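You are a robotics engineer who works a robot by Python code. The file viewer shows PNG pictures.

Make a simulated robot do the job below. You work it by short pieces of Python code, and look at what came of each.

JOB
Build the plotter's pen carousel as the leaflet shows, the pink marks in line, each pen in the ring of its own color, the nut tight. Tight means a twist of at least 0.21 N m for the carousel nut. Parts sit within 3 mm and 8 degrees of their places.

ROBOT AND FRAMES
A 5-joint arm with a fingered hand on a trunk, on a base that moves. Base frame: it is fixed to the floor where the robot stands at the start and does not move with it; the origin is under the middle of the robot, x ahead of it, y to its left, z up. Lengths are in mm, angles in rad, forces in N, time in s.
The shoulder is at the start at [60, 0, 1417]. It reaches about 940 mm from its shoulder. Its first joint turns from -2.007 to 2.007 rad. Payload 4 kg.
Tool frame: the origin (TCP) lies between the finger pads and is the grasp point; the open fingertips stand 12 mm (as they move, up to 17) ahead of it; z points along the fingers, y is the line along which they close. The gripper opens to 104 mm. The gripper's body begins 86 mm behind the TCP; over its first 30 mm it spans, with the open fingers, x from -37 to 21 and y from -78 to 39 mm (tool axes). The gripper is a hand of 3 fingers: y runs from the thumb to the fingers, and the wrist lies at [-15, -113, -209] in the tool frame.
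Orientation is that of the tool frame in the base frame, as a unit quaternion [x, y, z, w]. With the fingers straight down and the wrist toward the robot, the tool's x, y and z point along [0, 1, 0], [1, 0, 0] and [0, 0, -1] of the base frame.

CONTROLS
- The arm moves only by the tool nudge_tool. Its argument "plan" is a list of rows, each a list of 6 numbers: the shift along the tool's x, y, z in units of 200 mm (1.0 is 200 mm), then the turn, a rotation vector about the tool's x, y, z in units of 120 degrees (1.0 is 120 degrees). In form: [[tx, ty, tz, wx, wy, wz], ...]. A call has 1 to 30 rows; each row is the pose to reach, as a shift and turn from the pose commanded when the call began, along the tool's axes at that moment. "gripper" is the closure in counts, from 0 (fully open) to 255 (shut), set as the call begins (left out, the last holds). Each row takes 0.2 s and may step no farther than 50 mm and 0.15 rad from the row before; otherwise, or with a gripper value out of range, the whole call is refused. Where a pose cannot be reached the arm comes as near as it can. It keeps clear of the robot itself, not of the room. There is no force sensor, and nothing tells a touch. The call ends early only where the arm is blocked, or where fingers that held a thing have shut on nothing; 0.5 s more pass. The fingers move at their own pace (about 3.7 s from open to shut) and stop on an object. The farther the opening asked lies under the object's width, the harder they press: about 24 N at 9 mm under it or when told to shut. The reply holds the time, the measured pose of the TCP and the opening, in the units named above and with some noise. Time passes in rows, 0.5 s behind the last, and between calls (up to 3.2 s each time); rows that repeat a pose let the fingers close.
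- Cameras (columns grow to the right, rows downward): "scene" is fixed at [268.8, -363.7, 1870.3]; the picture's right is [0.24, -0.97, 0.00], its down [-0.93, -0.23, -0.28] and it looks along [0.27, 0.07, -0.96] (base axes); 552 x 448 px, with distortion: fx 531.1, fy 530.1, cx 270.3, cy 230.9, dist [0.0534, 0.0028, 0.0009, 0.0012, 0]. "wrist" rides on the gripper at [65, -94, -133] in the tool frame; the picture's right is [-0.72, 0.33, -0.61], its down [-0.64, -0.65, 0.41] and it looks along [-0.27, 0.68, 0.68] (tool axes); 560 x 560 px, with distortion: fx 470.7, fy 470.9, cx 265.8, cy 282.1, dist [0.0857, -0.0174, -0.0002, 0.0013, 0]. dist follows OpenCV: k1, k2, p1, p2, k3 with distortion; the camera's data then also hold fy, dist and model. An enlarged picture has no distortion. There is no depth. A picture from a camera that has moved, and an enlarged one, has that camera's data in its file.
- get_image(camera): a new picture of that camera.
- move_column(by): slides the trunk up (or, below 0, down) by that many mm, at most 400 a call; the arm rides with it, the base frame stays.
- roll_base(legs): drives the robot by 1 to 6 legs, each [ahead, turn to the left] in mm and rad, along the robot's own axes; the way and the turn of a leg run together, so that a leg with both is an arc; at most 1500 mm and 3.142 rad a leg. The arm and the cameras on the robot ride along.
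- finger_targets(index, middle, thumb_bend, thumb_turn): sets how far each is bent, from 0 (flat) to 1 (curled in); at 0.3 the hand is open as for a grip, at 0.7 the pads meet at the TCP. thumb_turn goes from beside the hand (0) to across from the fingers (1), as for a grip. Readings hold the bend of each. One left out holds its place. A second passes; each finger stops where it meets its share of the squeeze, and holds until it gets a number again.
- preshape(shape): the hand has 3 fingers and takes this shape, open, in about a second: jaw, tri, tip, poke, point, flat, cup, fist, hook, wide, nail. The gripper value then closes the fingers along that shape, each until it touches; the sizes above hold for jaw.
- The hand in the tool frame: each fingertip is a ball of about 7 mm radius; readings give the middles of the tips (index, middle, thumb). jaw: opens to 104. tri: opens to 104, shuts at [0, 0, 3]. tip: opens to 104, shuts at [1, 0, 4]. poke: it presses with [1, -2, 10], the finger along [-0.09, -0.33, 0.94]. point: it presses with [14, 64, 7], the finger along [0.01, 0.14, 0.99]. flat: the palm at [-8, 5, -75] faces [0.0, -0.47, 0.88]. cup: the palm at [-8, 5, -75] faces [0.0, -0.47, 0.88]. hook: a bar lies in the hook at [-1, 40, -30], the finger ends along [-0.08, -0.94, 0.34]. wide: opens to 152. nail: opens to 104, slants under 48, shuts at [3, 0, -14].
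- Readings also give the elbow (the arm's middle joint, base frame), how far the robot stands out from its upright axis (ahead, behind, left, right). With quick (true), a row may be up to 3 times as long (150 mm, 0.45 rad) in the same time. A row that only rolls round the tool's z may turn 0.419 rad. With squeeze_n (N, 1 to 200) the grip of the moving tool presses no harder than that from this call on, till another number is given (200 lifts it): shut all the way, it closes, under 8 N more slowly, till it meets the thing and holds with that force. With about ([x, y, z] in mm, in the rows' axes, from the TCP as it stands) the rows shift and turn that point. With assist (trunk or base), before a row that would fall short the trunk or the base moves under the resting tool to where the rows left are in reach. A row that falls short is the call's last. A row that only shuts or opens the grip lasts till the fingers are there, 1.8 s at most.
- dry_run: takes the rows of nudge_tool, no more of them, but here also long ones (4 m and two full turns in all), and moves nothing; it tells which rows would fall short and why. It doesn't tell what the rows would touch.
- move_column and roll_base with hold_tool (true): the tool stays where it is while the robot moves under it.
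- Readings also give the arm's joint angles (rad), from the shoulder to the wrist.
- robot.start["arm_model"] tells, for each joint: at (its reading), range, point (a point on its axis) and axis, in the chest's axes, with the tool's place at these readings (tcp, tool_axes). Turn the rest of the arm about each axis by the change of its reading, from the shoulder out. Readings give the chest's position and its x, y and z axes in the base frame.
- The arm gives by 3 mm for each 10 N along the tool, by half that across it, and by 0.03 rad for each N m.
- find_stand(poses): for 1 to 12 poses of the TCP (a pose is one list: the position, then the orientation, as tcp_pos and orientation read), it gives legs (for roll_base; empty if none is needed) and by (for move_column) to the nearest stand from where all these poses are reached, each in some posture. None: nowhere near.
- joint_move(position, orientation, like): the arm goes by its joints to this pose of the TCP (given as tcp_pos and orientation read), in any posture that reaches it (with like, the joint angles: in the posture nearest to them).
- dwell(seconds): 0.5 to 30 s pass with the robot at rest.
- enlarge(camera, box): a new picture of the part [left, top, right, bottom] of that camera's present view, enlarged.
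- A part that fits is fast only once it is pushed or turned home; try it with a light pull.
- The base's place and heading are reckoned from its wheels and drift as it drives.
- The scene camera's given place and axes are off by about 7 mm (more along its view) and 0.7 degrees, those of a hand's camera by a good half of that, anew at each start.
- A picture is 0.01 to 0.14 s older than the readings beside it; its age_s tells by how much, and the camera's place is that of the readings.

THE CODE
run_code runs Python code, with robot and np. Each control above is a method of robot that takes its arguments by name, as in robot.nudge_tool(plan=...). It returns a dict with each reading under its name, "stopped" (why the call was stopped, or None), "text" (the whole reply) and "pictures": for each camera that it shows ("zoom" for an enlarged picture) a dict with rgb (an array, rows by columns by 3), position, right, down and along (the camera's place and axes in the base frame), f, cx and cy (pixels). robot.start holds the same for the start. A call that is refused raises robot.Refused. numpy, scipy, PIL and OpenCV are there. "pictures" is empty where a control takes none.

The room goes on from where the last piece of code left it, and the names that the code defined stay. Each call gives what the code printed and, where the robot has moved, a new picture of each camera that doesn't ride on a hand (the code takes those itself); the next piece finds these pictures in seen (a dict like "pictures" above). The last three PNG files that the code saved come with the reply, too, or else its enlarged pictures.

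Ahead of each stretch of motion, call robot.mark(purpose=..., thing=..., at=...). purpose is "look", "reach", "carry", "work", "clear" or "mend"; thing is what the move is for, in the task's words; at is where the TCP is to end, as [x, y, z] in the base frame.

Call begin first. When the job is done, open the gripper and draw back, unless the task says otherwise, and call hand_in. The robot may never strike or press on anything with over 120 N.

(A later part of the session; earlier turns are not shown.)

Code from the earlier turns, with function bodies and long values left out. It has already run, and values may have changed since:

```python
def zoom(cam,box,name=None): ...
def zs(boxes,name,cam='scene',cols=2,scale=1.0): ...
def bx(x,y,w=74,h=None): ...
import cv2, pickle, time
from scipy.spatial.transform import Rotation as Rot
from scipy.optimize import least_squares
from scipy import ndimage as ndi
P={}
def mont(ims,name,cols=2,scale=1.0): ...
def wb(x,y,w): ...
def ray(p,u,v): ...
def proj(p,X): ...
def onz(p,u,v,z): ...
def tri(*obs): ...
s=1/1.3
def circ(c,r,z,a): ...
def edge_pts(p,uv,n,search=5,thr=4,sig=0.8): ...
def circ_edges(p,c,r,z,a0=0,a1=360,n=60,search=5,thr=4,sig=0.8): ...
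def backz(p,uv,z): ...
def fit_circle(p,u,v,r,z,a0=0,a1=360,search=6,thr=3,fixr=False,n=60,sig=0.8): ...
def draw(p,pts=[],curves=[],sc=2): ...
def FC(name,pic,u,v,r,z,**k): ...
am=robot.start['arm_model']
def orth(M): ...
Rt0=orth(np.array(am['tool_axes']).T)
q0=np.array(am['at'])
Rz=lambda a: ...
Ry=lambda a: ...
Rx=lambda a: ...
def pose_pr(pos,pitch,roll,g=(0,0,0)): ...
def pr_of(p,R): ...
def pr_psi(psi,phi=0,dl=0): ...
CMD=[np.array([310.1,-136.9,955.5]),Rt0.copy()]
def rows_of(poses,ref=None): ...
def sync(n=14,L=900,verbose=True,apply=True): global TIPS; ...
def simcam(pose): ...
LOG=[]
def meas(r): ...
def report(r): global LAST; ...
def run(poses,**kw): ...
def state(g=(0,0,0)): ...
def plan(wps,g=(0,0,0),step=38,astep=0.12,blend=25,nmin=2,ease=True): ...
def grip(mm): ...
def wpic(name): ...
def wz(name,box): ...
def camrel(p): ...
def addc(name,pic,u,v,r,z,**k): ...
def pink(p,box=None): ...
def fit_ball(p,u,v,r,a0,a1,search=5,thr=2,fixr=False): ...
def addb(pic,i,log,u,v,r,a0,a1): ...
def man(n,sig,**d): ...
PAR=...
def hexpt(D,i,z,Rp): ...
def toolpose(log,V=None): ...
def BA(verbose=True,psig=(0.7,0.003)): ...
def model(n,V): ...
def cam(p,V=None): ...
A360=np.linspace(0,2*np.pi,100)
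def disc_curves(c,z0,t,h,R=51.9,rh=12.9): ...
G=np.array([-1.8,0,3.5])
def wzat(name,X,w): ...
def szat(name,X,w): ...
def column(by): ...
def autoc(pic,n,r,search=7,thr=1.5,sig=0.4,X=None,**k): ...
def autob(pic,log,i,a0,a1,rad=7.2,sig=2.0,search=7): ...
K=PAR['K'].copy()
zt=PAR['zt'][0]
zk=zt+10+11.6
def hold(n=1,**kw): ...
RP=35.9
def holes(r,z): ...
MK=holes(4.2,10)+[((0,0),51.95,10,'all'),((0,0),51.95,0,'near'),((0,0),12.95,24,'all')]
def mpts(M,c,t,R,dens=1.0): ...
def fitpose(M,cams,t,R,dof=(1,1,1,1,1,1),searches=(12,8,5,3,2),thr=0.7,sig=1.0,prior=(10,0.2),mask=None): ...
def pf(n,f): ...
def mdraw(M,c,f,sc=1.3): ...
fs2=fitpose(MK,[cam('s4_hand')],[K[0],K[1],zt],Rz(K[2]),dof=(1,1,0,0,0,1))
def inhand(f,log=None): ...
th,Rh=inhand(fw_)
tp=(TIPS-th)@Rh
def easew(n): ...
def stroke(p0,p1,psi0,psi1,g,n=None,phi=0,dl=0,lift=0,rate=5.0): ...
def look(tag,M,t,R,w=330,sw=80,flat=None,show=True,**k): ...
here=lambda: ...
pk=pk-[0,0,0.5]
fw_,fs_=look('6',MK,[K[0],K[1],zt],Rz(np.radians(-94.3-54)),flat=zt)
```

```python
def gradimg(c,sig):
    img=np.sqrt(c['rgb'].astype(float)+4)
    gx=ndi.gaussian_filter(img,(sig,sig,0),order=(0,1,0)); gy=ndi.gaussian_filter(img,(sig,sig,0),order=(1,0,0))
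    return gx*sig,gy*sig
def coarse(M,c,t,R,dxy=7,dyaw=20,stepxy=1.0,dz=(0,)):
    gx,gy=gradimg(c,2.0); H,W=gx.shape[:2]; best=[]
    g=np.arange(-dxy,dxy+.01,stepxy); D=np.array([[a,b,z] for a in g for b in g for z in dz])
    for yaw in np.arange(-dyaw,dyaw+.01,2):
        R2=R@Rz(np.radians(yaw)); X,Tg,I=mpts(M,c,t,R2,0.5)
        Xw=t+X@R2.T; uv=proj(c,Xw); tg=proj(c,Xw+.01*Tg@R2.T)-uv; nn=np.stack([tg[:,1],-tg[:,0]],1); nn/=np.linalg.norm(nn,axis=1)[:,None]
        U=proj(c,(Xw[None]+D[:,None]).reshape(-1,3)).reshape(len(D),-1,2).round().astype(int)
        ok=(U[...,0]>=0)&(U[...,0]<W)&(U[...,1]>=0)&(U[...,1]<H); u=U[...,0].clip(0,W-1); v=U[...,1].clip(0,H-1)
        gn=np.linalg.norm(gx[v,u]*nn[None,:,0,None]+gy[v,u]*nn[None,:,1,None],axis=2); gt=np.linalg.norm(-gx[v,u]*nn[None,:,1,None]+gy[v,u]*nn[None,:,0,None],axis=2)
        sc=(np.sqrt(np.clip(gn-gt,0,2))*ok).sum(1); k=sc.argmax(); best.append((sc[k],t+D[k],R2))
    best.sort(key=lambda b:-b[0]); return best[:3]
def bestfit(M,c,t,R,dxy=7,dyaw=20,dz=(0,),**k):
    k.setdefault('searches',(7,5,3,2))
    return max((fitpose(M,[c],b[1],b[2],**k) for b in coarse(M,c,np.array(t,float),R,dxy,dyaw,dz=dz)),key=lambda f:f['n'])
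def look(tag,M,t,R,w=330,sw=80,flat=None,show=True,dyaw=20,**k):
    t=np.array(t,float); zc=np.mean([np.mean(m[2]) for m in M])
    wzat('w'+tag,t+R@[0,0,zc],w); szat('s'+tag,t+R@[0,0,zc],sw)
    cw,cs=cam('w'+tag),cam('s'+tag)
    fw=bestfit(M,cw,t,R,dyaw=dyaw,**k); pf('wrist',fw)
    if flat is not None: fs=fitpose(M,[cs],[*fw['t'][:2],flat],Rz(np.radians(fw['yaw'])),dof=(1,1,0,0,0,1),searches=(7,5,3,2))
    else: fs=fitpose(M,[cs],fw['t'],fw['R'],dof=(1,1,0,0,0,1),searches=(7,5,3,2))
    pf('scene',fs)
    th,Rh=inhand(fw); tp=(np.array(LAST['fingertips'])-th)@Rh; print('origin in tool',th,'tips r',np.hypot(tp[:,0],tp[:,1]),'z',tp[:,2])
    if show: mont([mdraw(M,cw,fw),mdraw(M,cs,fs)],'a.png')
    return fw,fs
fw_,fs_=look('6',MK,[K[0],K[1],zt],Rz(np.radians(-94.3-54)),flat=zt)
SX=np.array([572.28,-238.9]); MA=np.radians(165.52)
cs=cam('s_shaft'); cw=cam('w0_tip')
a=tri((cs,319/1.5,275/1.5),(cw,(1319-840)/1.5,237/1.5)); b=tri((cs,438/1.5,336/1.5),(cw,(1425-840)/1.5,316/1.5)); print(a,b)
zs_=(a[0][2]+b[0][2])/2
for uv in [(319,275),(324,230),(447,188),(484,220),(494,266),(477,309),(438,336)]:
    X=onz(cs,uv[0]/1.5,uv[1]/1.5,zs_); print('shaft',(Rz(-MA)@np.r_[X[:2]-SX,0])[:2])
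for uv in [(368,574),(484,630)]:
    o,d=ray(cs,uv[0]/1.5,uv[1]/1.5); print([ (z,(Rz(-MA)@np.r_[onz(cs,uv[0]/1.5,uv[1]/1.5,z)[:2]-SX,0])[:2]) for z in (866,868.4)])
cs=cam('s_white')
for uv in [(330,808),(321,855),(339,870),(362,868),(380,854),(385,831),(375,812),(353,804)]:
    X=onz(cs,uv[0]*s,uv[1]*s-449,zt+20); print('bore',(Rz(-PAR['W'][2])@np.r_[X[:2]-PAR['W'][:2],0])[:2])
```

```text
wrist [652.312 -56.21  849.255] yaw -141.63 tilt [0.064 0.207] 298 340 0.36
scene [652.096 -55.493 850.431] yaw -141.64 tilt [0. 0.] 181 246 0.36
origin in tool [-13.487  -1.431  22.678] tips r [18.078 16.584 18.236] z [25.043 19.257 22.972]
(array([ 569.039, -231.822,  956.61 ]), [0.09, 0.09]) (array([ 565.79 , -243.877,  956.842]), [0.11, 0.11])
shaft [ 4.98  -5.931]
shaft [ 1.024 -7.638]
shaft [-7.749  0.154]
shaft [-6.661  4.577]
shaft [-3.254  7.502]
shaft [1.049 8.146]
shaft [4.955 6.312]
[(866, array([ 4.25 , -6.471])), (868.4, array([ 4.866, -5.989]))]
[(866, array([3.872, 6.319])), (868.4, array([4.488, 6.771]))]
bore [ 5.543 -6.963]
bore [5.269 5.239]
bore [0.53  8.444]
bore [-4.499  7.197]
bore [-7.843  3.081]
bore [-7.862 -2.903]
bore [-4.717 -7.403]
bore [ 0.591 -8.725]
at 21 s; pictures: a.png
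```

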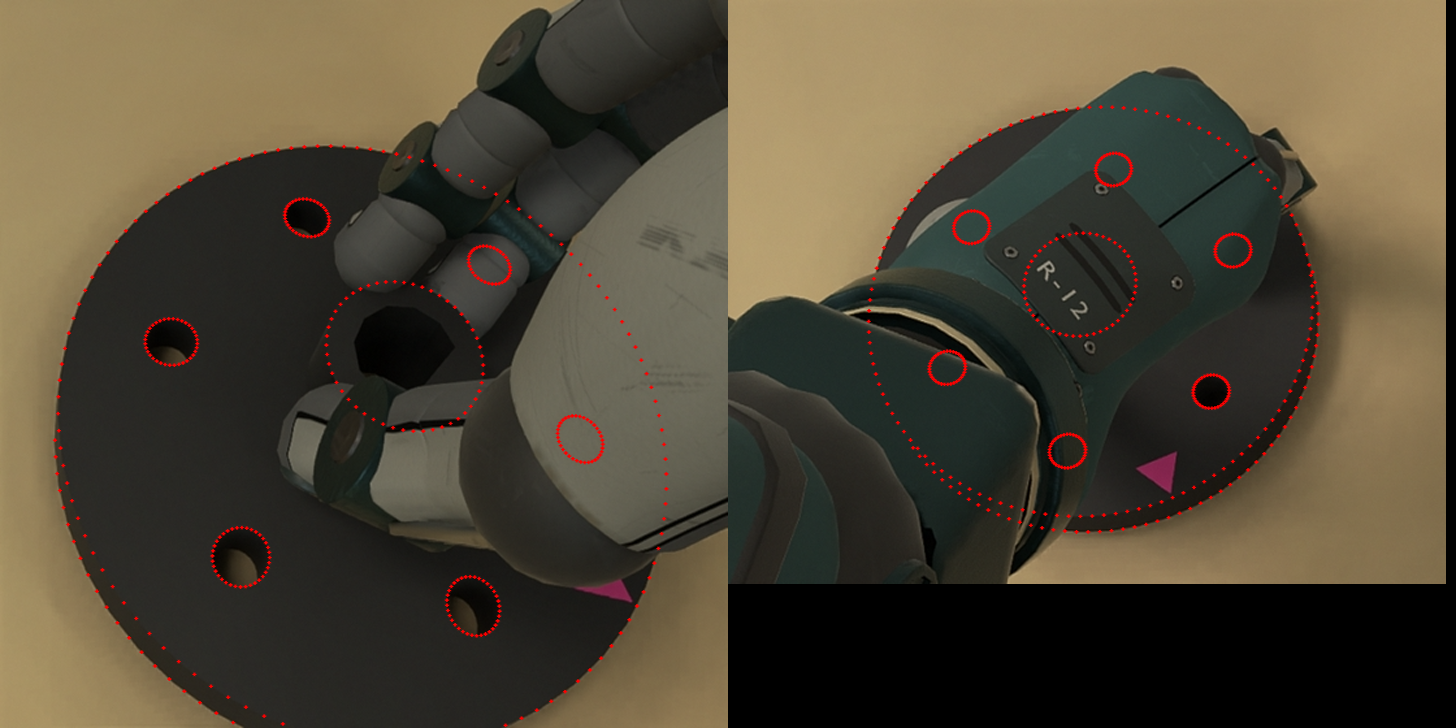

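```python
def need(yaw,pos,psi=0):
    pr=pr_psi(psi)[:2]; a0=pose_pr([*pos[:2],870],*pr,G)[2]; a1=pose_pr([*SX,980],*pr,G)[2]
    return (np.degrees(MA-a1+a0)-yaw+180)%360-180
d=need(fs_['yaw'],fs_['t']); print(d)
pk2=np.array([fs_['t'][0]+.3,fs_['t'][1]-.3,pk[2]-0.3])
r=run(here()+stroke(pk-[0,0,.3],pk2,-27,26,G,rate=5.8,lift=1),gripper=grip(34))
pk3=pk2-[0,0,1.2]
r=run(here()*3+stroke(pk2,pk3,26,26+d,G),gripper=255)
fw_,fs_=look('7',MK,[*pk2[:2],zt],Rz(np.radians(fs_['yaw']+d)),flat=zt)
print(need(fs_['yaw'],fs_['t']))
```

```text
-33.12439252531021
t 24.7 stopped None tcp [652.2 -53.7 875.2] err [ 0.891 -0.661  1.375] rot [-0.194 -0.03   0.302] open 33.2 bend [0.57, 0.57, 0.57, 1.0] tips [[5.4, 24.2, 3.4], [-10.6, 23.4, 4.1], [0.0, -24.8, 2.8]] chest [-1.1, -0.1, 1243.3]
t 28.6 stopped None tcp [652.9 -56.2 874.2] err [ 0.142 -1.824  0.515] rot [-0.006  0.037 -0.238] open 14.4 bend [0.64, 0.66, 0.61, 1.0] tips [[6.4, 13.5, 5.4], [-11.3, 11.8, 3.8], [0.2, -21.0, 3.1]] chest [-1.0, -0.1, 1243.3]
wrist [650.302 -55.199 849.71 ] yaw -168.75 tilt [-0.117  0.03 ] 306 378 0.36
scene [650.528 -54.601 850.431] yaw -168.54 tilt [0. 0.] 257 336 0.38
origin in tool [-2.82  -2.462 24.075] tips r [17.646 17.659 18.516] z [19.421 19.353 21.211]
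-6.1578160685591
at 29 s; pictures: scene, a.png
```

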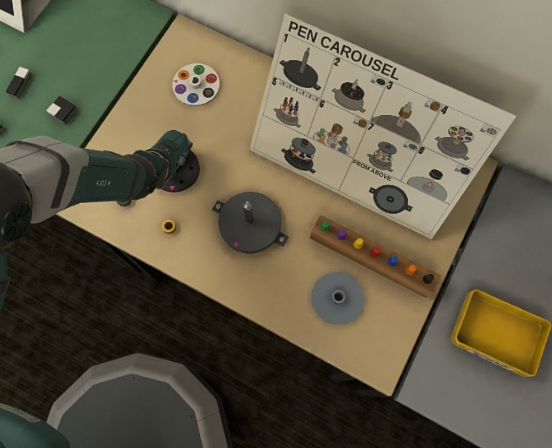

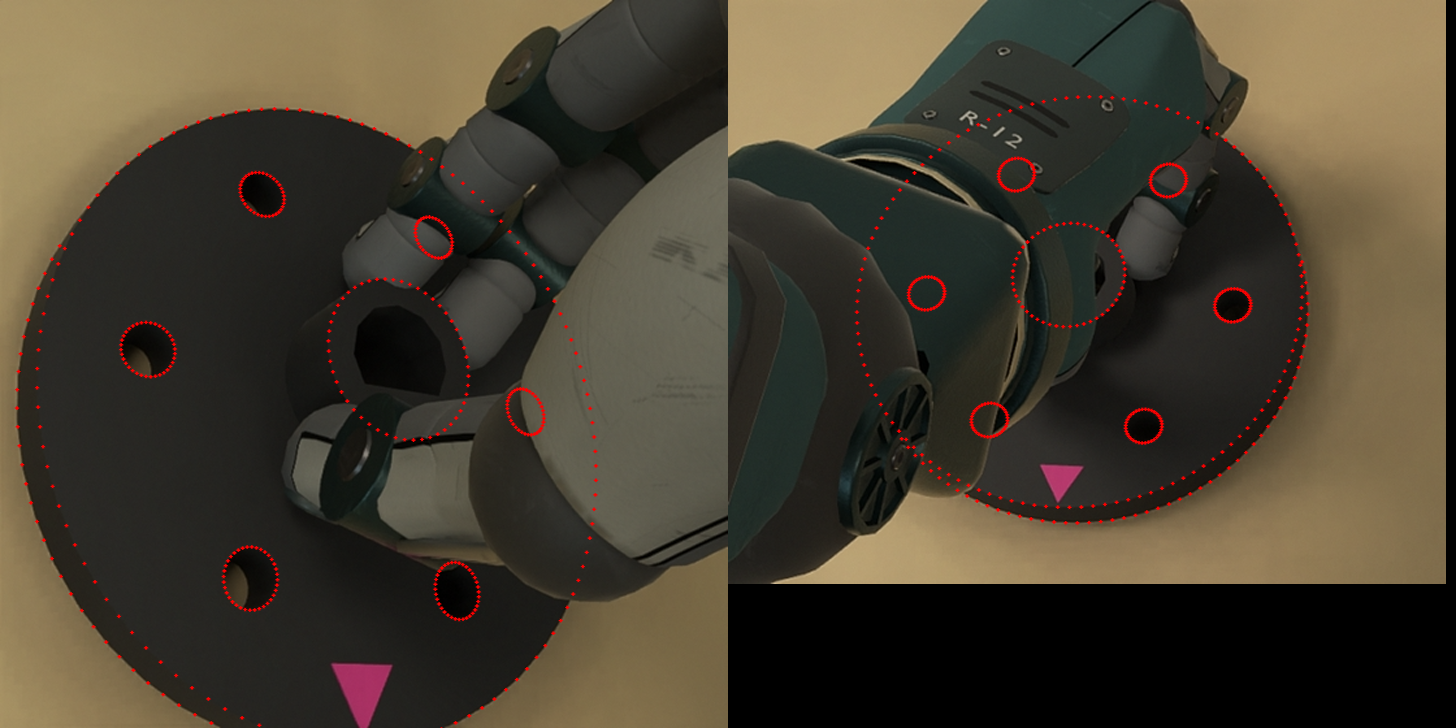

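```python
psi=26+d; d2=-6.4
r=run(stroke(pk3,pk3,psi,psi+d2,G,n=3)); psi+=d2
fw_,fs_=look('8',MK,fs_['t'],Rz(np.radians(fs_['yaw']+d2)),flat=zt,dyaw=6)
print(need(fs_['yaw'],fs_['t'])); sync(apply=False)
```

```text
t 29.6 stopped None tcp [652.6 -56.1 874.1] err [-0.206 -1.366  0.301] rot [ 0.023 -0.106 -0.11 ] open 14.4 bend [0.64, 0.66, 0.61, 1.0] tips [[6.4, 13.5, 5.4], [-10.5, 12.2, 3.2], [0.2, -21.0, 3.1]] chest [-0.9, -0.2, 1243.3]
wrist [650.372 -54.667 849.384] yaw -175.99 tilt [-0.141  0.03 ] 317 380 0.34
scene [649.729 -54.192 850.431] yaw -176.02 tilt [0. 0.] 210 268 0.36
origin in tool [-4.608 -2.464 24.128] tips r [17.639 17.549 18.522] z [20.387 19.488 21.583]
1.355425710130362
sync d [ 0.016  0.113 -0.198] [-0.001 -0.007 -0.005] rms 0.27 tips [[6.0, 13.0, 5.1], [-11.0, 12.0, 3.0], [1.1, -20.9, 3.0]]
at 30 s; pictures: scene, a.png
```

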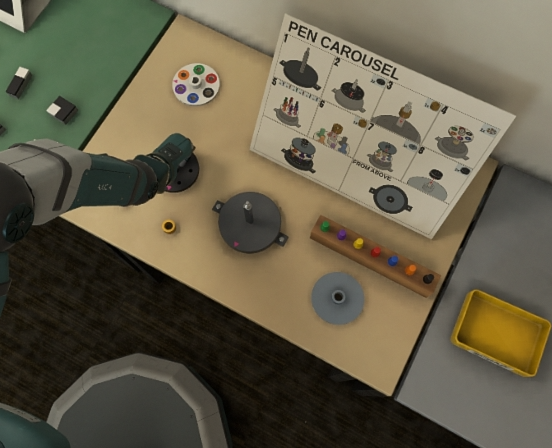

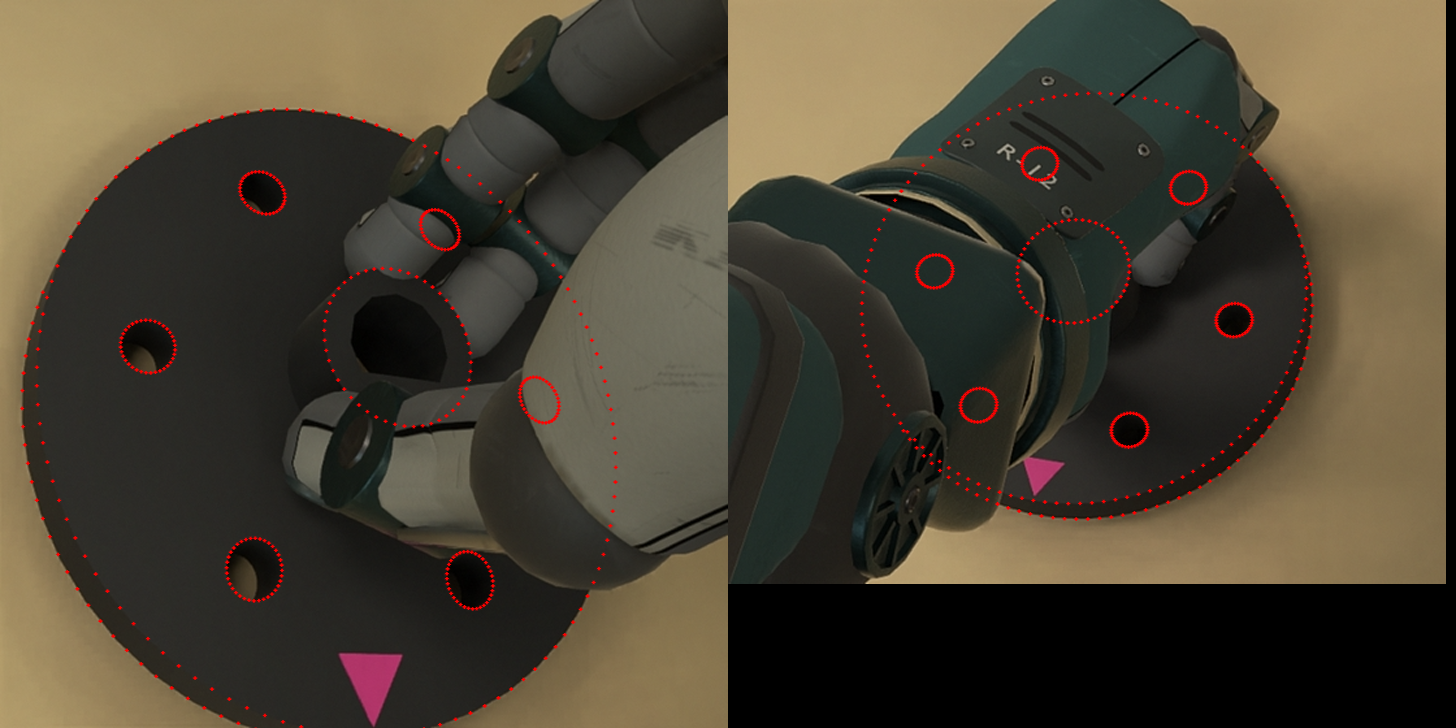

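```python
robot.mark(purpose='reach',thing='black carousel disc',at=[650,-53,874])
pk4=np.array([fs_['t'][0]+.2,fs_['t'][1]-.5,zt+10+9.6])
r=run(here()+stroke(pk3,pk4,psi,0,G,n=4,lift=.5),gripper=grip(32))
r=hold(2,gripper=255,squeeze_n=10)
fw_,fs_=look('9',MK,fs_['t'],Rz(np.radians(fs_['yaw'])),flat=zt,dyaw=6)
print(need(fs_['yaw'],fs_['t'])); sync(apply=False)
```

```text
t 31.7 stopped None tcp [651.3 -53.1 873.4] err [ 1.165 -0.196 -0.131] rot [-0.086 -0.076  0.09 ] open 32.3 bend [0.58, 0.58, 0.58, 1.0] tips [[5.6, 23.6, 4.3], [-11.6, 23.6, 3.2], [0.1, -24.8, 2.1]] chest [-0.8, -0.1, 1243.3]
t 33.2 stopped None tcp [651.3 -53.  873.1] err [ 1.165 -0.096 -0.431] rot [-0.077  0.086 -0.072] open 19.6 bend [0.63, 0.62, 0.63, 1.0] tips [[6.6, 16.6, 3.8], [-11.3, 17.6, 4.0], [0.2, -16.5, 2.7]] chest [-0.8, -0.1, 1243.3]
wrist [652.092 -56.193 850.076] yaw -176.55 tilt [0.048 0.045] 326 378 0.31
scene [651.736 -55.801 850.431] yaw -176.41 tilt [0. 0.] 280 337 0.32
origin in tool [-3.044  1.754 23.24 ] tips r [17.701 17.868 18.541] z [19.443 19.24  20.54 ]
1.6121180368180603
sync d [-0.101  0.135 -0.162] [-0.006 -0.004 -0.002] rms 0.26 tips [[7.0, 17.0, 4.1], [-11.0, 18.0, 4.1], [-0.1, -17.0, 3.0]]
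at 33 s; pictures: scene, a.png
```

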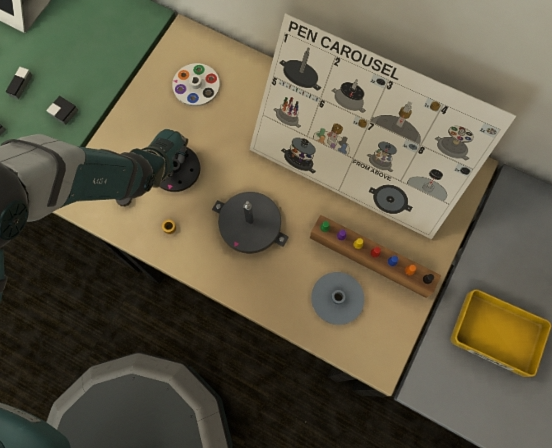

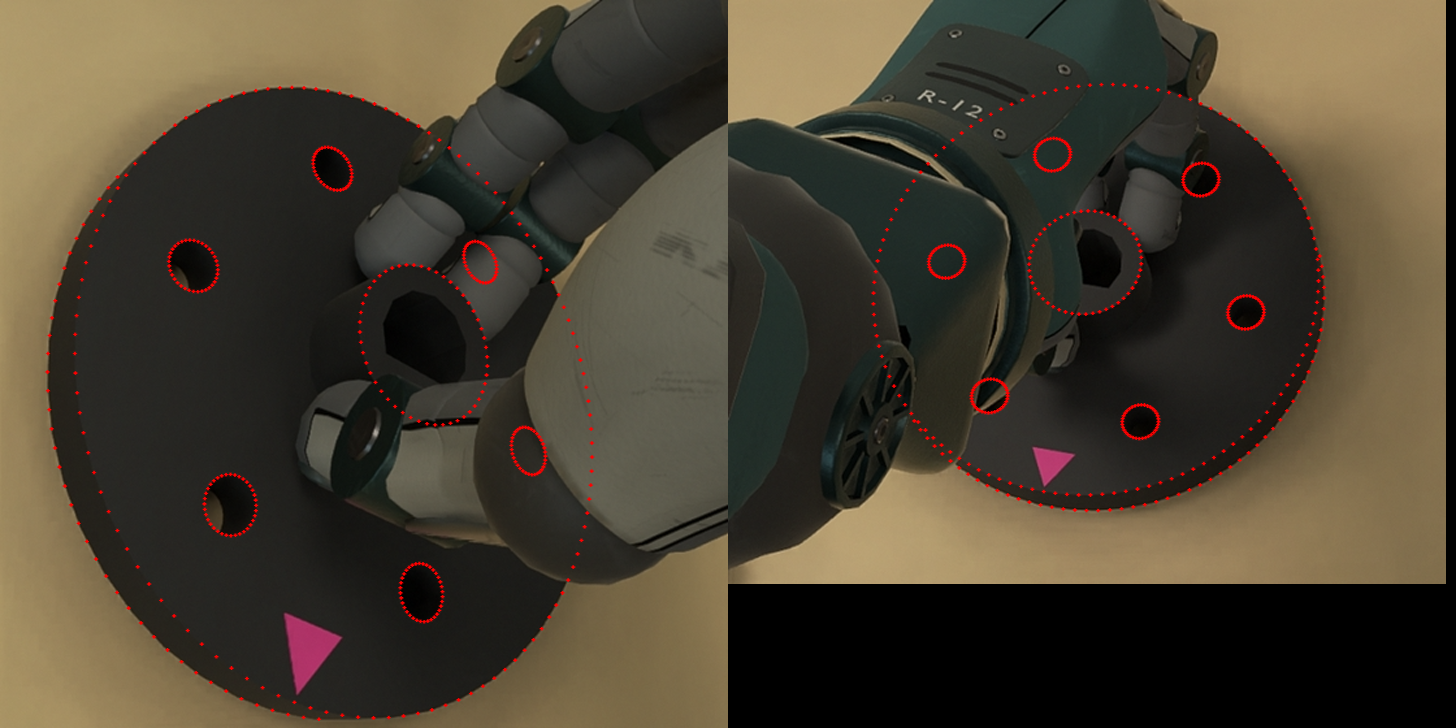

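```python
gk,Rk=inhand(fw_)
pr0=pr_psi(0)[:2]; pr=pr_psi(0.8)[:2]
robot.mark(purpose='carry',thing='black carousel disc onto the shaft',at=[572,-236,892])
st=state(gk)
r=run(plan([[st[0],st[1],1005,*pr0],[*SX,1005,*pr],[*SX,980,*pr]],gk,blend=70,step=32))
fw_,fs_=look('10',MK,CMD[0]+CMD[1]@gk,CMD[1]@Rk,dyaw=6,sw=100)
```

```text
t 36.2 stopped None tcp [ 572.4 -234.1  999.4] err [ 0.298  1.078 -3.807] rot [ 0.07  -0.151  0.01 ] open 17.8 bend [0.63, 0.62, 0.64, 1.0] tips [[6.2, 15.9, 4.0], [-11.3, 17.6, 4.0], [0.5, -16.6, 3.7]] chest [-0.7, -0.1, 1243.3]
wrist [ 571.889 -239.151  977.914] yaw 163.9 tilt [0.973 0.698] 319 360 0.36
scene [ 572.32  -237.388  977.914] yaw 163.66 tilt [0.976 0.694] 262 336 0.42
origin in tool [-4.014  1.582 23.43 ] tips r [17.311 17.475 18.904] z [19.677 19.54  19.567]
at 36 s; pictures: scene, a.png
```

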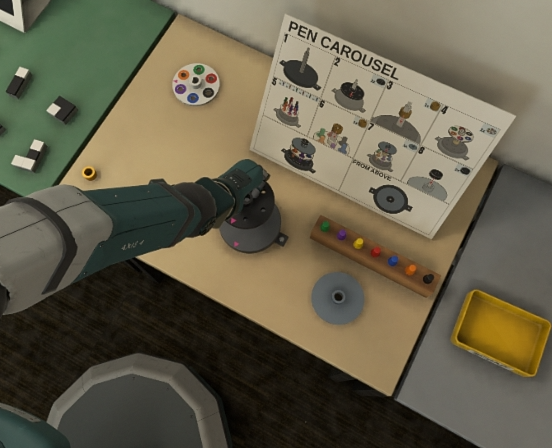

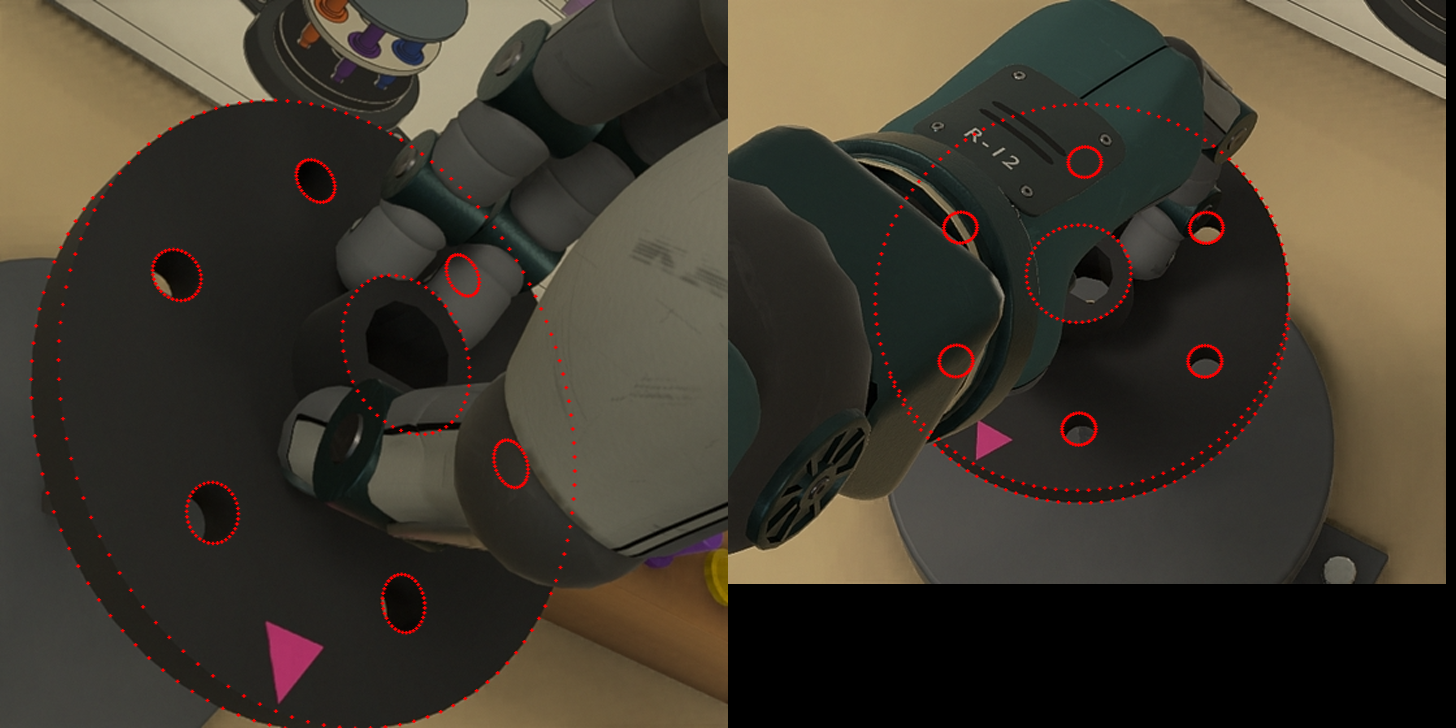

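```python
LP=np.array([PAR[k] for k in PAR if isinstance(k,str) and k.startswith('lf')]); LC=LP.mean(0); LN=np.linalg.svd(LP-LC)[2][2]; print(LP,LN,(LP-LC)@LN)
def on_leaf(c,uv):
    uv=np.atleast_2d(uv); d=c['along']+((uv[:,0]-c['cx'])/c['f'])[:,None]*c['right']+((uv[:,1]-c['cy'])/c['f'])[:,None]*c['down']
    return c['position']+d*(((LC-c['position'])@LN)/(d@LN))[:,None]
def leaf_match(c,srcs=('s_lf1','s_lf2'),hw=16,sr=16,minc=0.93):
    H,W=c['rgb'].shape[:2]; g=cv2.GaussianBlur(c['rgb'].astype(np.float32).mean(2),(0,0),1.2)
    uu,vv=np.meshgrid(np.arange(W),np.arange(H)); X=on_leaf(c,np.c_[uu.ravel(),vv.ravel()]); out=[]
    ax=PAR['lfLR']-PAR['lfLL']; Lx=np.linalg.norm(ax); sx=(X-PAR['lfLL'])@ax/Lx
    for sname in srcs:
        cs=cam(sname); m=proj(cs,X).astype(np.float32)
        ok=((m[:,0]>1)&(m[:,0]<549)&(m[:,1]>1)&(m[:,1]<445)&(X[:,2]>PAR['lfLL'][2]-6)&(sx>-6)&(sx<Lx+6)).reshape(H,W)
        wi=cv2.GaussianBlur(cv2.remap(cs['rgb'].astype(np.float32).mean(2),m[:,0].reshape(H,W),m[:,1].reshape(H,W),cv2.INTER_CUBIC),(0,0),1.0)
        ok=ndi.binary_erosion(ok,np.ones((3,3)),iterations=hw+1); b=hw+sr+1; ok[:b]=0;ok[-b:]=0;ok[:,:b]=0;ok[:,-b:]=0
        if not ok.any(): continue
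        cs_=cv2.goodFeaturesToTrack(wi,50,0.01,18,mask=ok.astype(np.uint8),blockSize=9)
        if cs_ is None: continue
        for u,v in cs_[:,0].astype(int):
            r=cv2.matchTemplate(g[v-hw-sr:v+hw+sr+1,u-hw-sr:u+hw+sr+1],wi[v-hw:v+hw+1,u-hw:u+hw+1],cv2.TM_CCOEFF_NORMED)
            j,i=np.unravel_index(r.argmax(),r.shape)
            if r[j,i]<minc or min(i,j)==0 or max(i,j)==2*sr: continue
            q=lambda a,b_,c_:(a-c_)/(2*(a-2*b_+c_))
            out.append((on_leaf(c,[u,v])[0],np.array([u+i-sr+q(*r[j,i-1:i+2]),v+j-sr+q(*r[j-1:j+2,i])])))
    return out
for k in ['w0_base','w0_tip','w0_fing','w1_fing','w1_pen']:
    c=cam(k); m=leaf_match(c); e=np.array([o-proj(c,X)[0] for X,o in m]); print(k,len(m),np.median(e,0) if len(m) else '',e.std(0) if len(m) else '')
wpic('w10f'); wzat('w10l',PAR['lf3']*.5+PAR['lf7']*.5,200)
c=cam('w10l'); m=leaf_match(c); e=np.array([o-proj(c,X)[0] for X,o in m]); print(len(m),np.median(e,0),e.std(0))
mont([P['w10f']['rgb'],draw(c,[o for X,o in m],sc=1)],'a.png',scale=1.3)
print(camrel(P['w10f']))
```

```text
[[ 731.689 -206.259  861.711]
 [ 631.675 -593.876  862.155]
 [ 730.944 -272.384  889.9  ]
 [ 664.697 -540.025  894.808]
 [ 684.479 -463.352  894.699]
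 [ 674.982 -501.713  894.427]
 [ 742.592 -311.726  927.109]] [ 0.842 -0.217 -0.493] [ 0.066 -0.124 -0.085 -0.119 -0.071  0.403 -0.069]
w0_base 22 [-0.411 -0.13 ] [0.338 0.145]
w0_tip 38 [-0.283  0.382] [0.489 0.385]
w0_fing 4 [-0.638  0.258] [0.645 0.123]
w1_fing 30 [-0.055 -0.173] [1.319 2.52 ]
w1_pen 6 [ 0.053 -0.003] [2.196 3.091]
50 [5.981 3.002] [0.48 0.22]
(array([  65.53 ,  -95.171, -129.789]), array([ 0.056,  0.026, -0.005]))
at 36 s; pictures: a.png
```

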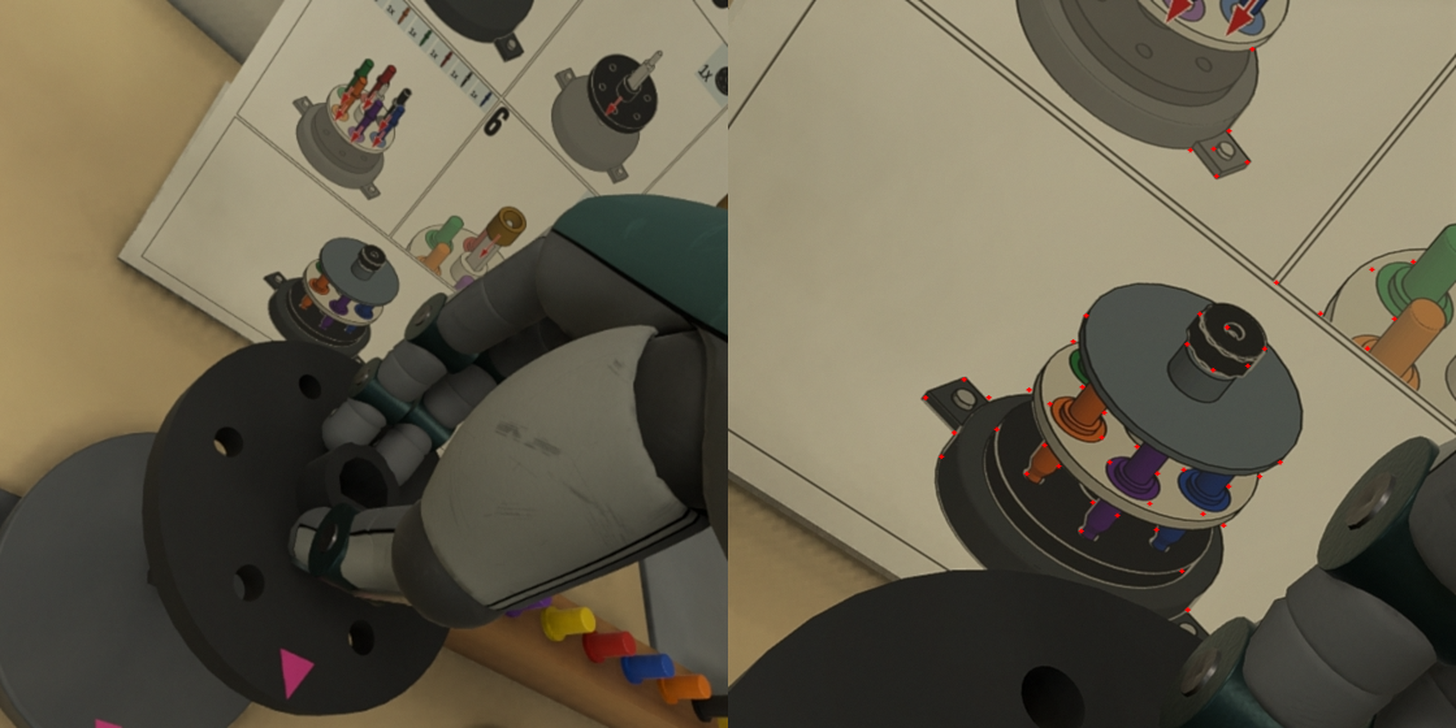

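```python
ZB=868.4
f=fit_circle(cam('s_base'),*proj(cam('s_base'),[*SX,zt])[0],62,zt,a0=130,a1=235,search=10,thr=2); print('base bottom',f['c'],f['r'])
f=fit_circle(cam('s_base'),*proj(cam('s_base'),[*SX,ZB-1])[0],62,ZB-1,a0=-55,a1=55,search=10,thr=2); print('base top',f['c'],f['r'])
PEN={}
for n,pic,u,v in [('green','s_pen1',179,779),('purple','s_pen1',328,855),('yellow','s_pen1',478,932),('red','s_pen2',813-717.6,758),('blue','s_pen2',965-717.6,835),('orange','s_pen2',1120-717.6,914),('black','s_pen2',1277-717.6,992)]:
    f=fit_circle(cam(pic),u*s,v*s-449,9,896.5,a0=70,a1=260,search=4,thr=1.5); print(n,f['c'],f['r'],f['rms'],f['n']); PEN[n]=f['c']
def pencur(c,z0=895.6,rc=9,hc=2.5,rt=6,ht=25): return [circ(c,rc,z0,A360),circ(c,rc,z0+hc,A360),circ(c,rt,z0+hc,A360),circ(c,rt,z0+ht,A360)]
wzat('w10p',[*PEN['red'],910],130); wzat('w10b',[*SX,868],300)
mont([draw(cam('w1_pen'),curves=pencur(PEN['purple'])+pencur(PEN['yellow']),sc=1.3),draw(cam('s_pen1'),curves=pencur(PEN['purple'])+pencur(PEN['yellow']),sc=1.3),draw(cam('w0_cov'),curves=pencur(PEN['blue'])+disc_curves(PAR['cov'],zt,4,18),sc=1.3),draw(cam('w10p'),curves=pencur(PEN['red'])+pencur(PEN['yellow']),sc=1.3)],'a.png')
```

```text
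base bottom [ 572.31  -238.965] 63.68626320424807
base top [ 572.144 -238.985] 63.573472098779
green [ 585.236 -388.359] 8.484276623638257 0.16095924592137142 58
purple [ 576.488 -423.124] 8.658903100734562 0.15178828428814065 57
yellow [ 568.474 -458.27 ] 8.859413528735221 0.10716863119160504 56
red [ 558.572 -492.697] 8.65480123192326 0.13433076335518512 55
blue [ 549.617 -527.504] 8.642141667673718 0.12980523548702863 60
orange [ 540.644 -562.322] 8.660239813009678 0.15761016114806078 58
black [ 531.779 -597.057] 8.739331129160512 0.13339775128784537 59
at 36 s; pictures: a.png
```

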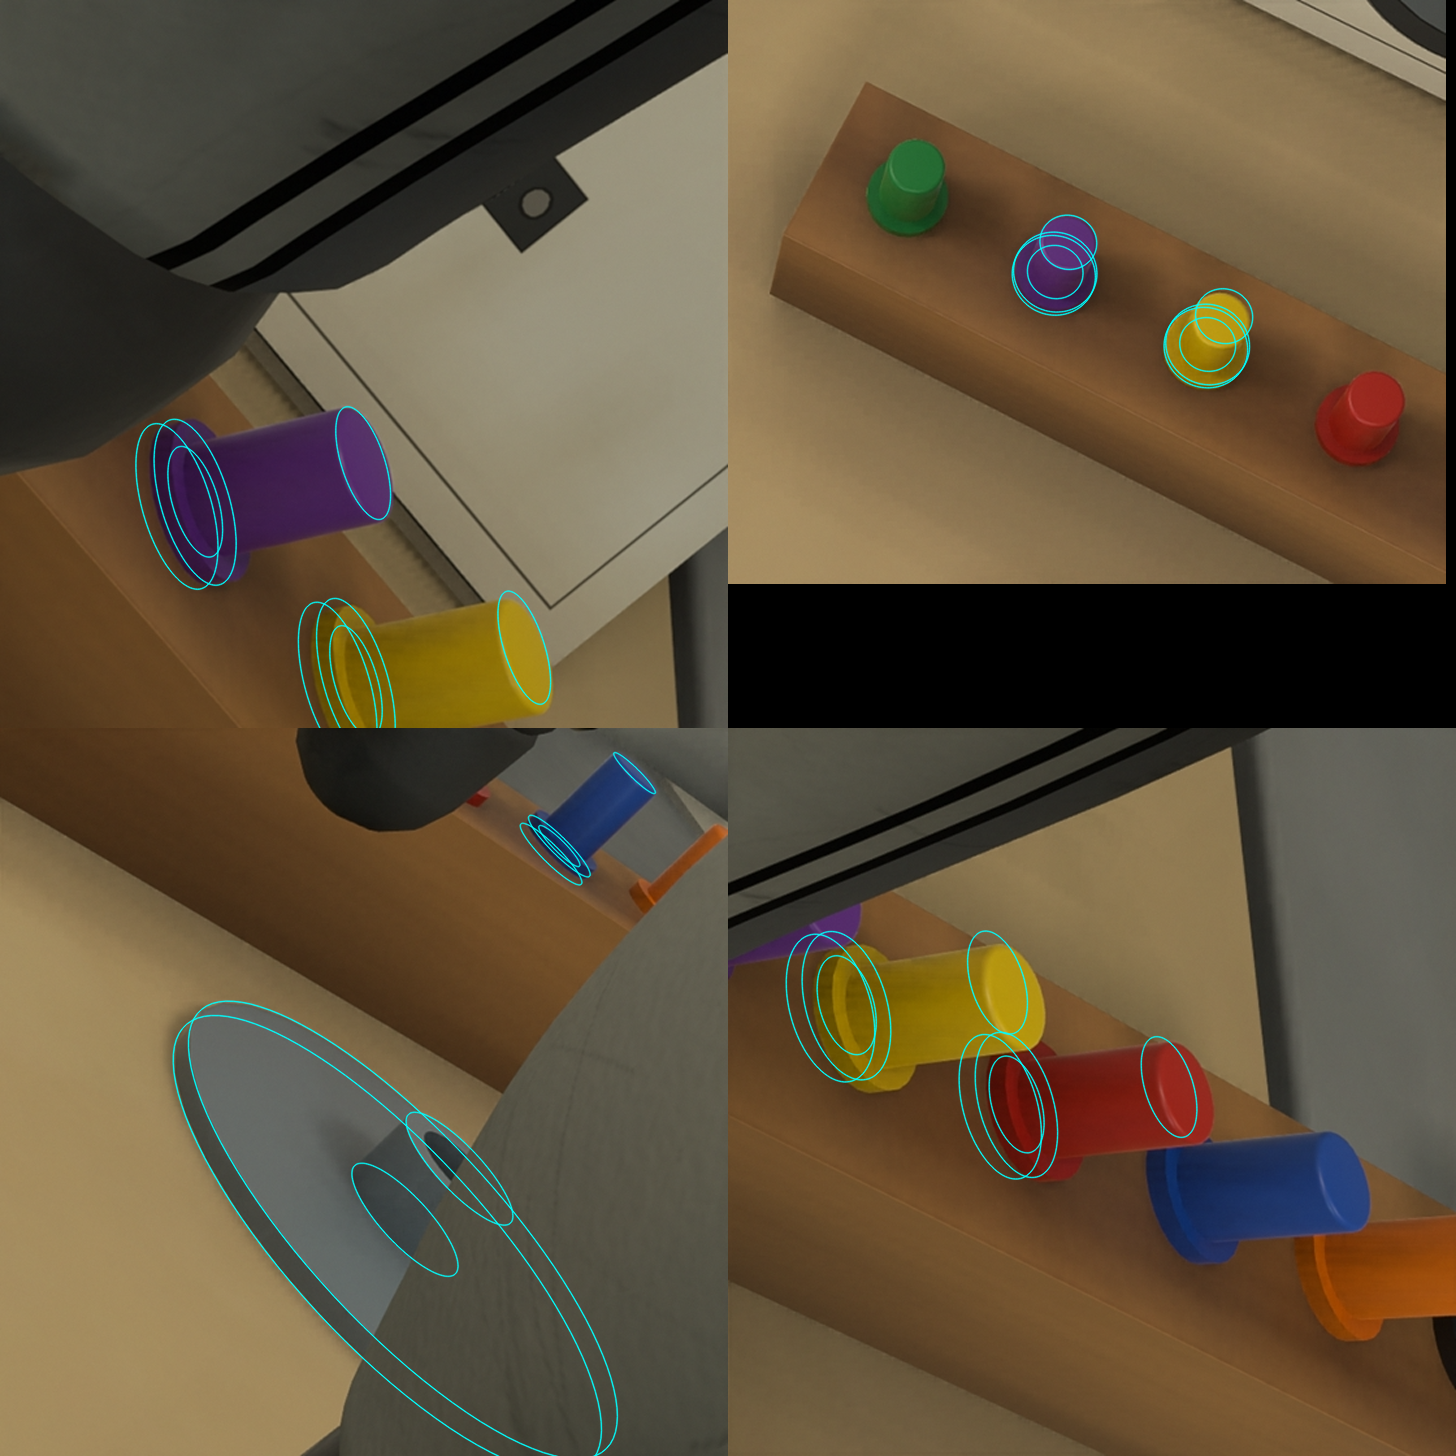

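```python
# pen frame: origin at the collar's underside
MP=[((0,0),8.95,0,'near'),((0,0),8.95,2.5,'all'),((0,0),5.95,(4,21),'side'),((0,0),5.9,22.6,'far')]
PENP={}
for n in PEN:
    pics=[cam('s_pen1' if n in('green','purple','yellow') else 's_pen2')]
    f=fitpose(MP,pics,[*PEN[n],897.6],np.eye(3),dof=(1,1,0,0,0,0),searches=(4,3,2)); pf(n,f); PENP[n]=f['t']
pf('purple 2v',fitpose(MP,[cam('s_pen1'),cam('w1_pen')],PENP['purple'],np.eye(3),dof=(1,1,1,1,1,0),searches=(4,3,2)))
MB=[((0,0),63.65,0,'near'),((0,0),63.5,17.2,'far')]
def joint(log,leafpics=(),static=(),points=(),held=None,searches=(7,4,2.5,2),psig=(1.5,0.003),hdof=(1,1,1,1,1,1),verbose=True,hprior=(10,.2)):
    """static: (pic,M,t,R); points: (pic,X,uv,sig); held: (M,[pics],t,R)"""
    key=('pose',log); PAR.setdefault(key,np.zeros(6)); pts=list(points)
    for k in leafpics:
        m=leaf_match(cam(k)); pts+=[(k,X,o,0.5*max(1,len(m)/8)**.5) for X,o in m]
    byp={}
    for k,X,o,sg in pts: byp.setdefault(k,[]).append((X,o,sg))
    byp={k:[np.array(a) for a in zip(*l)] for k,l in byp.items()}
    if held:
        M,hp,t,R=held; pp,Rr=toolpose(log); th=Rr.T@(t-pp); Rh=Rr.T@R
    def edges(k,M,t,R,sr):
        c=cam(k); X,Tg,I=mpts(M,c,t,R); uv=proj(c,t+X@R.T); tg=proj(c,t+(X+.01*Tg)@R.T)-uv
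        nn=np.stack([tg[:,1],-tg[:,0]],1); nn/=np.linalg.norm(nn,axis=1)[:,None]
        e,idx=edge_pts(c,uv,nn,sr,0.7,1.0); return X[idx],e,nn[idx]
    for it,sr in enumerate((None,)+tuple(searches)):
        sd=[];hd=[]
        if sr:
            sd=[(k,t_,R_,*edges(k,M_,t_,R_,sr)) for k,M_,t_,R_ in static]
            if held:
                pp,Rr=toolpose(log); hd=[(k,*edges(k,M,pp+Rr@th,Rr@Rh,sr if 'cmd' not in P[k] else min(sr,3))) for k in hp]
        def f(x):
            V=dict(PAR); V[key]=x[:6]; out=[]
            for k,(X,o,sg) in byp.items(): out.append(((proj(cam(k,V),X)-o)/sg[:,None]).ravel())
            for k,t_,R_,X,e,nn in sd: out.append(((proj(cam(k,V),t_+X@R_.T)-e)*nn).sum(1)/1.5)
            if hd:
                y=x[6:]*hdof; pp,Rr=toolpose(log,V); t2=pp+Rr@(th+y[:3]); R2=Rr@Rh@Rot.from_rotvec(y[3:]).as_matrix()
                for k,X,e,nn in hd: out.append(((proj(cam(k,V),t2+X@R2.T)-e)*nn).sum(1)/1.2)
            r_=np.concatenate(out) if out else np.zeros(0); cs_=3. if not sr else max(.4,sr/5)
            r_=np.sign(r_)*cs_*np.sqrt(np.log1p((r_/cs_)**2))
            return np.r_[r_,x[:3]/psig[0],x[3:6]/psig[1],x[6:9]/hprior[0],x[9:]/hprior[1]]
        so=least_squares(f,np.r_[PAR[key],np.zeros(6)],x_scale=np.array([1,1,1,.005,.005,.005]*2))
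        PAR[key]=so.x[:6]
        if held: y=so.x[6:]*hdof; th=th+y[:3]; Rh=Rh@Rot.from_rotvec(y[3:]).as_matrix()
    sdv=np.sqrt(np.diag(np.linalg.inv(so.jac.T@so.jac))); pp,Rr=toolpose(log); c=LOG[log]['cmd']; res=so.fun[:-12]
    out=dict(tool=(pp,Rr),off=pp-c[0])
    if verbose: print('true-cmd',pp-c[0],'+-',sdv[:3].round(2),'rot',np.degrees(Rot.from_matrix(Rr@c[1].T).as_rotvec()),'meas-cmd',meas(LOG[log]['r'])[0]-c[0],'inl',(np.abs(res)<.6).sum(),len(res))
    if held:
        R=Rr@Rh; out.update(t=pp+Rr@th,R=R,th=th,Rh=Rh,yaw=np.degrees(np.arctan2(R[1,0],R[0,0])),tilt=np.degrees(R[:2,2]))
        if verbose: print('held',out['t'],'yaw',round(out['yaw'],2),'tilt',out['tilt'],'in tool',th)
    return out
L_=len(LOG)-1
wz('w10m',wb(90,510,100))
stat=[('w10p',MP,PENP[n],np.eye(3)) for n in('yellow','red','blue')]+[('w10b',MB,np.r_[SX,zt],np.eye(3))]
J=joint(L_,['w10l'],stat); 
J=joint(L_,['w10l'],stat,held=(MK,['w10','s10'],*(lambda f:(f['t'],f['R']))(fitpose(MK,[cam('w10')],fw_['t']+PAR[('pose',L_)][:3],fw_['R'],searches=(5,3,2)))))
print(J['t'][:2]-SX)
```

```text
green [ 585.347 -388.137  897.6  ] yaw 0.0 tilt [0. 0.] 74 105 0.47
purple [ 576.485 -423.035  897.6  ] yaw 0.0 tilt [0. 0.] 81 104 0.53
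yellow [ 567.549 -457.828  897.6  ] yaw 0.0 tilt [0. 0.] 81 107 0.47
red [ 558.58  -492.617  897.6  ] yaw 0.0 tilt [0. 0.] 86 105 0.51
blue [ 549.555 -527.522  897.6  ] yaw 0.0 tilt [0. 0.] 68 103 0.43
orange [ 540.646 -562.09   897.6  ] yaw 0.0 tilt [0. 0.] 95 105 0.55
black [ 531.688 -596.963  897.6  ] yaw 0.0 tilt [0. 0.] 70 103 0.6
purple 2v [ 576.26  -423.009  897.908] yaw 0.0 tilt [ 0.187 -0.576] 144 208 0.56
true-cmd [ 0.847  1.611 -2.773] +- [0.22 0.14 0.3 ] rot [ 0.204 -0.183  0.006] meas-cmd [ 0.298  1.078 -3.807] inl 449 449
true-cmd [ 1.131  2.338 -3.792] +- [0.08 0.08 0.24] rot [-0.087 -0.281 -0.1  ] meas-cmd [ 0.298  1.078 -3.807] inl 1099 1149
held [ 572.865 -237.241  976.182] yaw 163.76 tilt [0.885 0.642] in tool [-3.906  1.44  23.28 ]
[0.585 1.659]
at 36 s; pictures: 207_zoom.png
```

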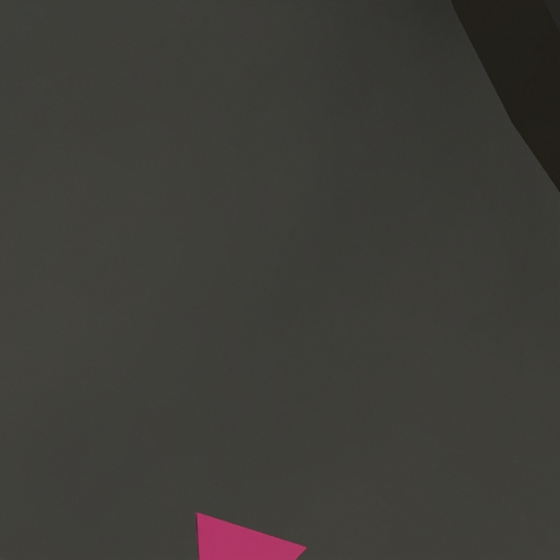

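```python
AP=np.array(am['point']); AA=np.array(am['axis']); JI=[0,1,3,5,6]
def fk(q,cz):
    p=np.array(am['tcp']); R=Rt0.copy()
    for j,qq in list(zip(JI,q))[::-1]:
        M=Rot.from_rotvec(AA[j]/np.linalg.norm(AA[j])*(qq-q0[j])).as_matrix(); p=AP[j]+M@(p-AP[j]); R=M@R
    return p+[0,0,cz],R
def ik(p,R,cz,qi):
    def f(q):
        a,B=fk(q,cz); return np.r_[a-p,300*Rot.from_matrix(B@R.T).as_rotvec()]
    return least_squares(f,qi).x
def jerr(i0=0):
    prev=None
    for i,L in enumerate(LOG):
        if i<i0: continue
        cz=1417.3 if i<3 else 1242.3; qm=np.array(L['r']['joint angles'])[JI]; qc=ik(*L['cmd'],cz,qm)
        print(i,'dq',((qc-prev)*1000).round(0) if prev is not None else '','err',((qm-qc)*1000).round(1),'fk-cmd',(fk(qm,cz)[0]-L['cmd'][0]).round(1),'meas-cmd',(meas(L['r'])[0]-L['cmd'][0]).round(1)); prev=qc
jerr()
```

```text
0 dq  err [ 0.4 -0.9 -0.6 -0.9  0.7] fk-cmd [ 0.6 -0.5  0.4] meas-cmd [-0.1  1.   0.1]
1 dq [-308. -703.   13.  955. -230.] err [ 1.2 -3.9  3.3  3.1  2.1] fk-cmd [-0.9 -0.2  0.8] meas-cmd [-2.6  0.4  1.3]
2 dq [-181.  -63. -519.  715. -422.] err [-0.7  0.8  2.  -6.3  4.4] fk-cmd [ 0.   0.6 -0.3] meas-cmd [-0.8  0.1 -0.4]
3 dq [-1.  1.  3. -3.  1.] err [ 0.6  3.9 -1.5 -0.9  3.5] fk-cmd [-0.4 -0.2 -1.7] meas-cmd [0.4 0.7 0.8]
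4 dq [  1.  86. -49. -38.  -1.] err [ 0.4  0.5  3.2 -5.2  2.4] fk-cmd [-0.8 -0.1 -0.5] meas-cmd [-2.2  1.4  1.1]
5 dq [-0. -0. -0.  0.  0.] err [ 0.4 -0.5  5.2 -6.2  2.4] fk-cmd [-1.3 -0.1 -0.4] meas-cmd [-2.4  1.   1.4]
6 dq [  71.   14.   31.  -47. 1202.] err [ 1.7  2.7 -2.  -2.8 -4.6] fk-cmd [ 0.3 -1.2 -0.8] meas-cmd [-0.7 -1.1  0.6]
7 dq [  -71.   -12.   -30.    43. -1209.] err [-0.1  0.9  0.3 -3.3 -1.5] fk-cmd [ 0.2 -0.  -0.2] meas-cmd [0.5 0.5 0.5]
8 dq [  71.   13.   30.  -43. 1209.] err [-0.3  1.9  0.5 -4.4  1.4] fk-cmd [-0.1  0.2 -0.6] meas-cmd [-0.4 -1.6  0.4]
9 dq [  -65.   -17.   -24.    49. -1186.] err [ 1.1  1.9 -1.7 -0.2 -2.1] fk-cmd [ 0.2 -0.7 -0.6] meas-cmd [ 0.9 -0.7  1.4]
10 dq [ 48.   2. -45. 125. 737.] err [ 1.3  3.2 -5.8  3.6 -1. ] fk-cmd [ 1.  -1.  -0.7] meas-cmd [ 0.1 -1.8  0.5]
11 dq [  8.   2.  18. -35. 141.] err [ 0.4  1.7  0.4 -1.2  0.8] fk-cmd [-0.6 -0.1 -0.9] meas-cmd [-0.2 -1.4  0.3]
12 dq [ -19.   -6.  -18.   46. -297.] err [ 0.2  4.7 -3.4 -2.1 -3.1] fk-cmd [ 0.4 -0.3 -1.6] meas-cmd [ 1.2 -0.2 -0.1]
13 dq [ 0.  0. -0.  0.  0.] err [ 0.2  4.7 -5.4 -0.1 -0.1] fk-cmd [ 1.1 -0.3 -1.2] meas-cmd [ 1.2 -0.1 -0.4]
14 dq [ 341. -366.  212.  155.  -17.] err [-2.1  9.  -1.  -9.8  5.4] fk-cmd [ 1.   1.1 -3.6] meas-cmd [ 0.3  1.1 -3.8]
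at 36 s; pictures: none, as the robot has not moved
```

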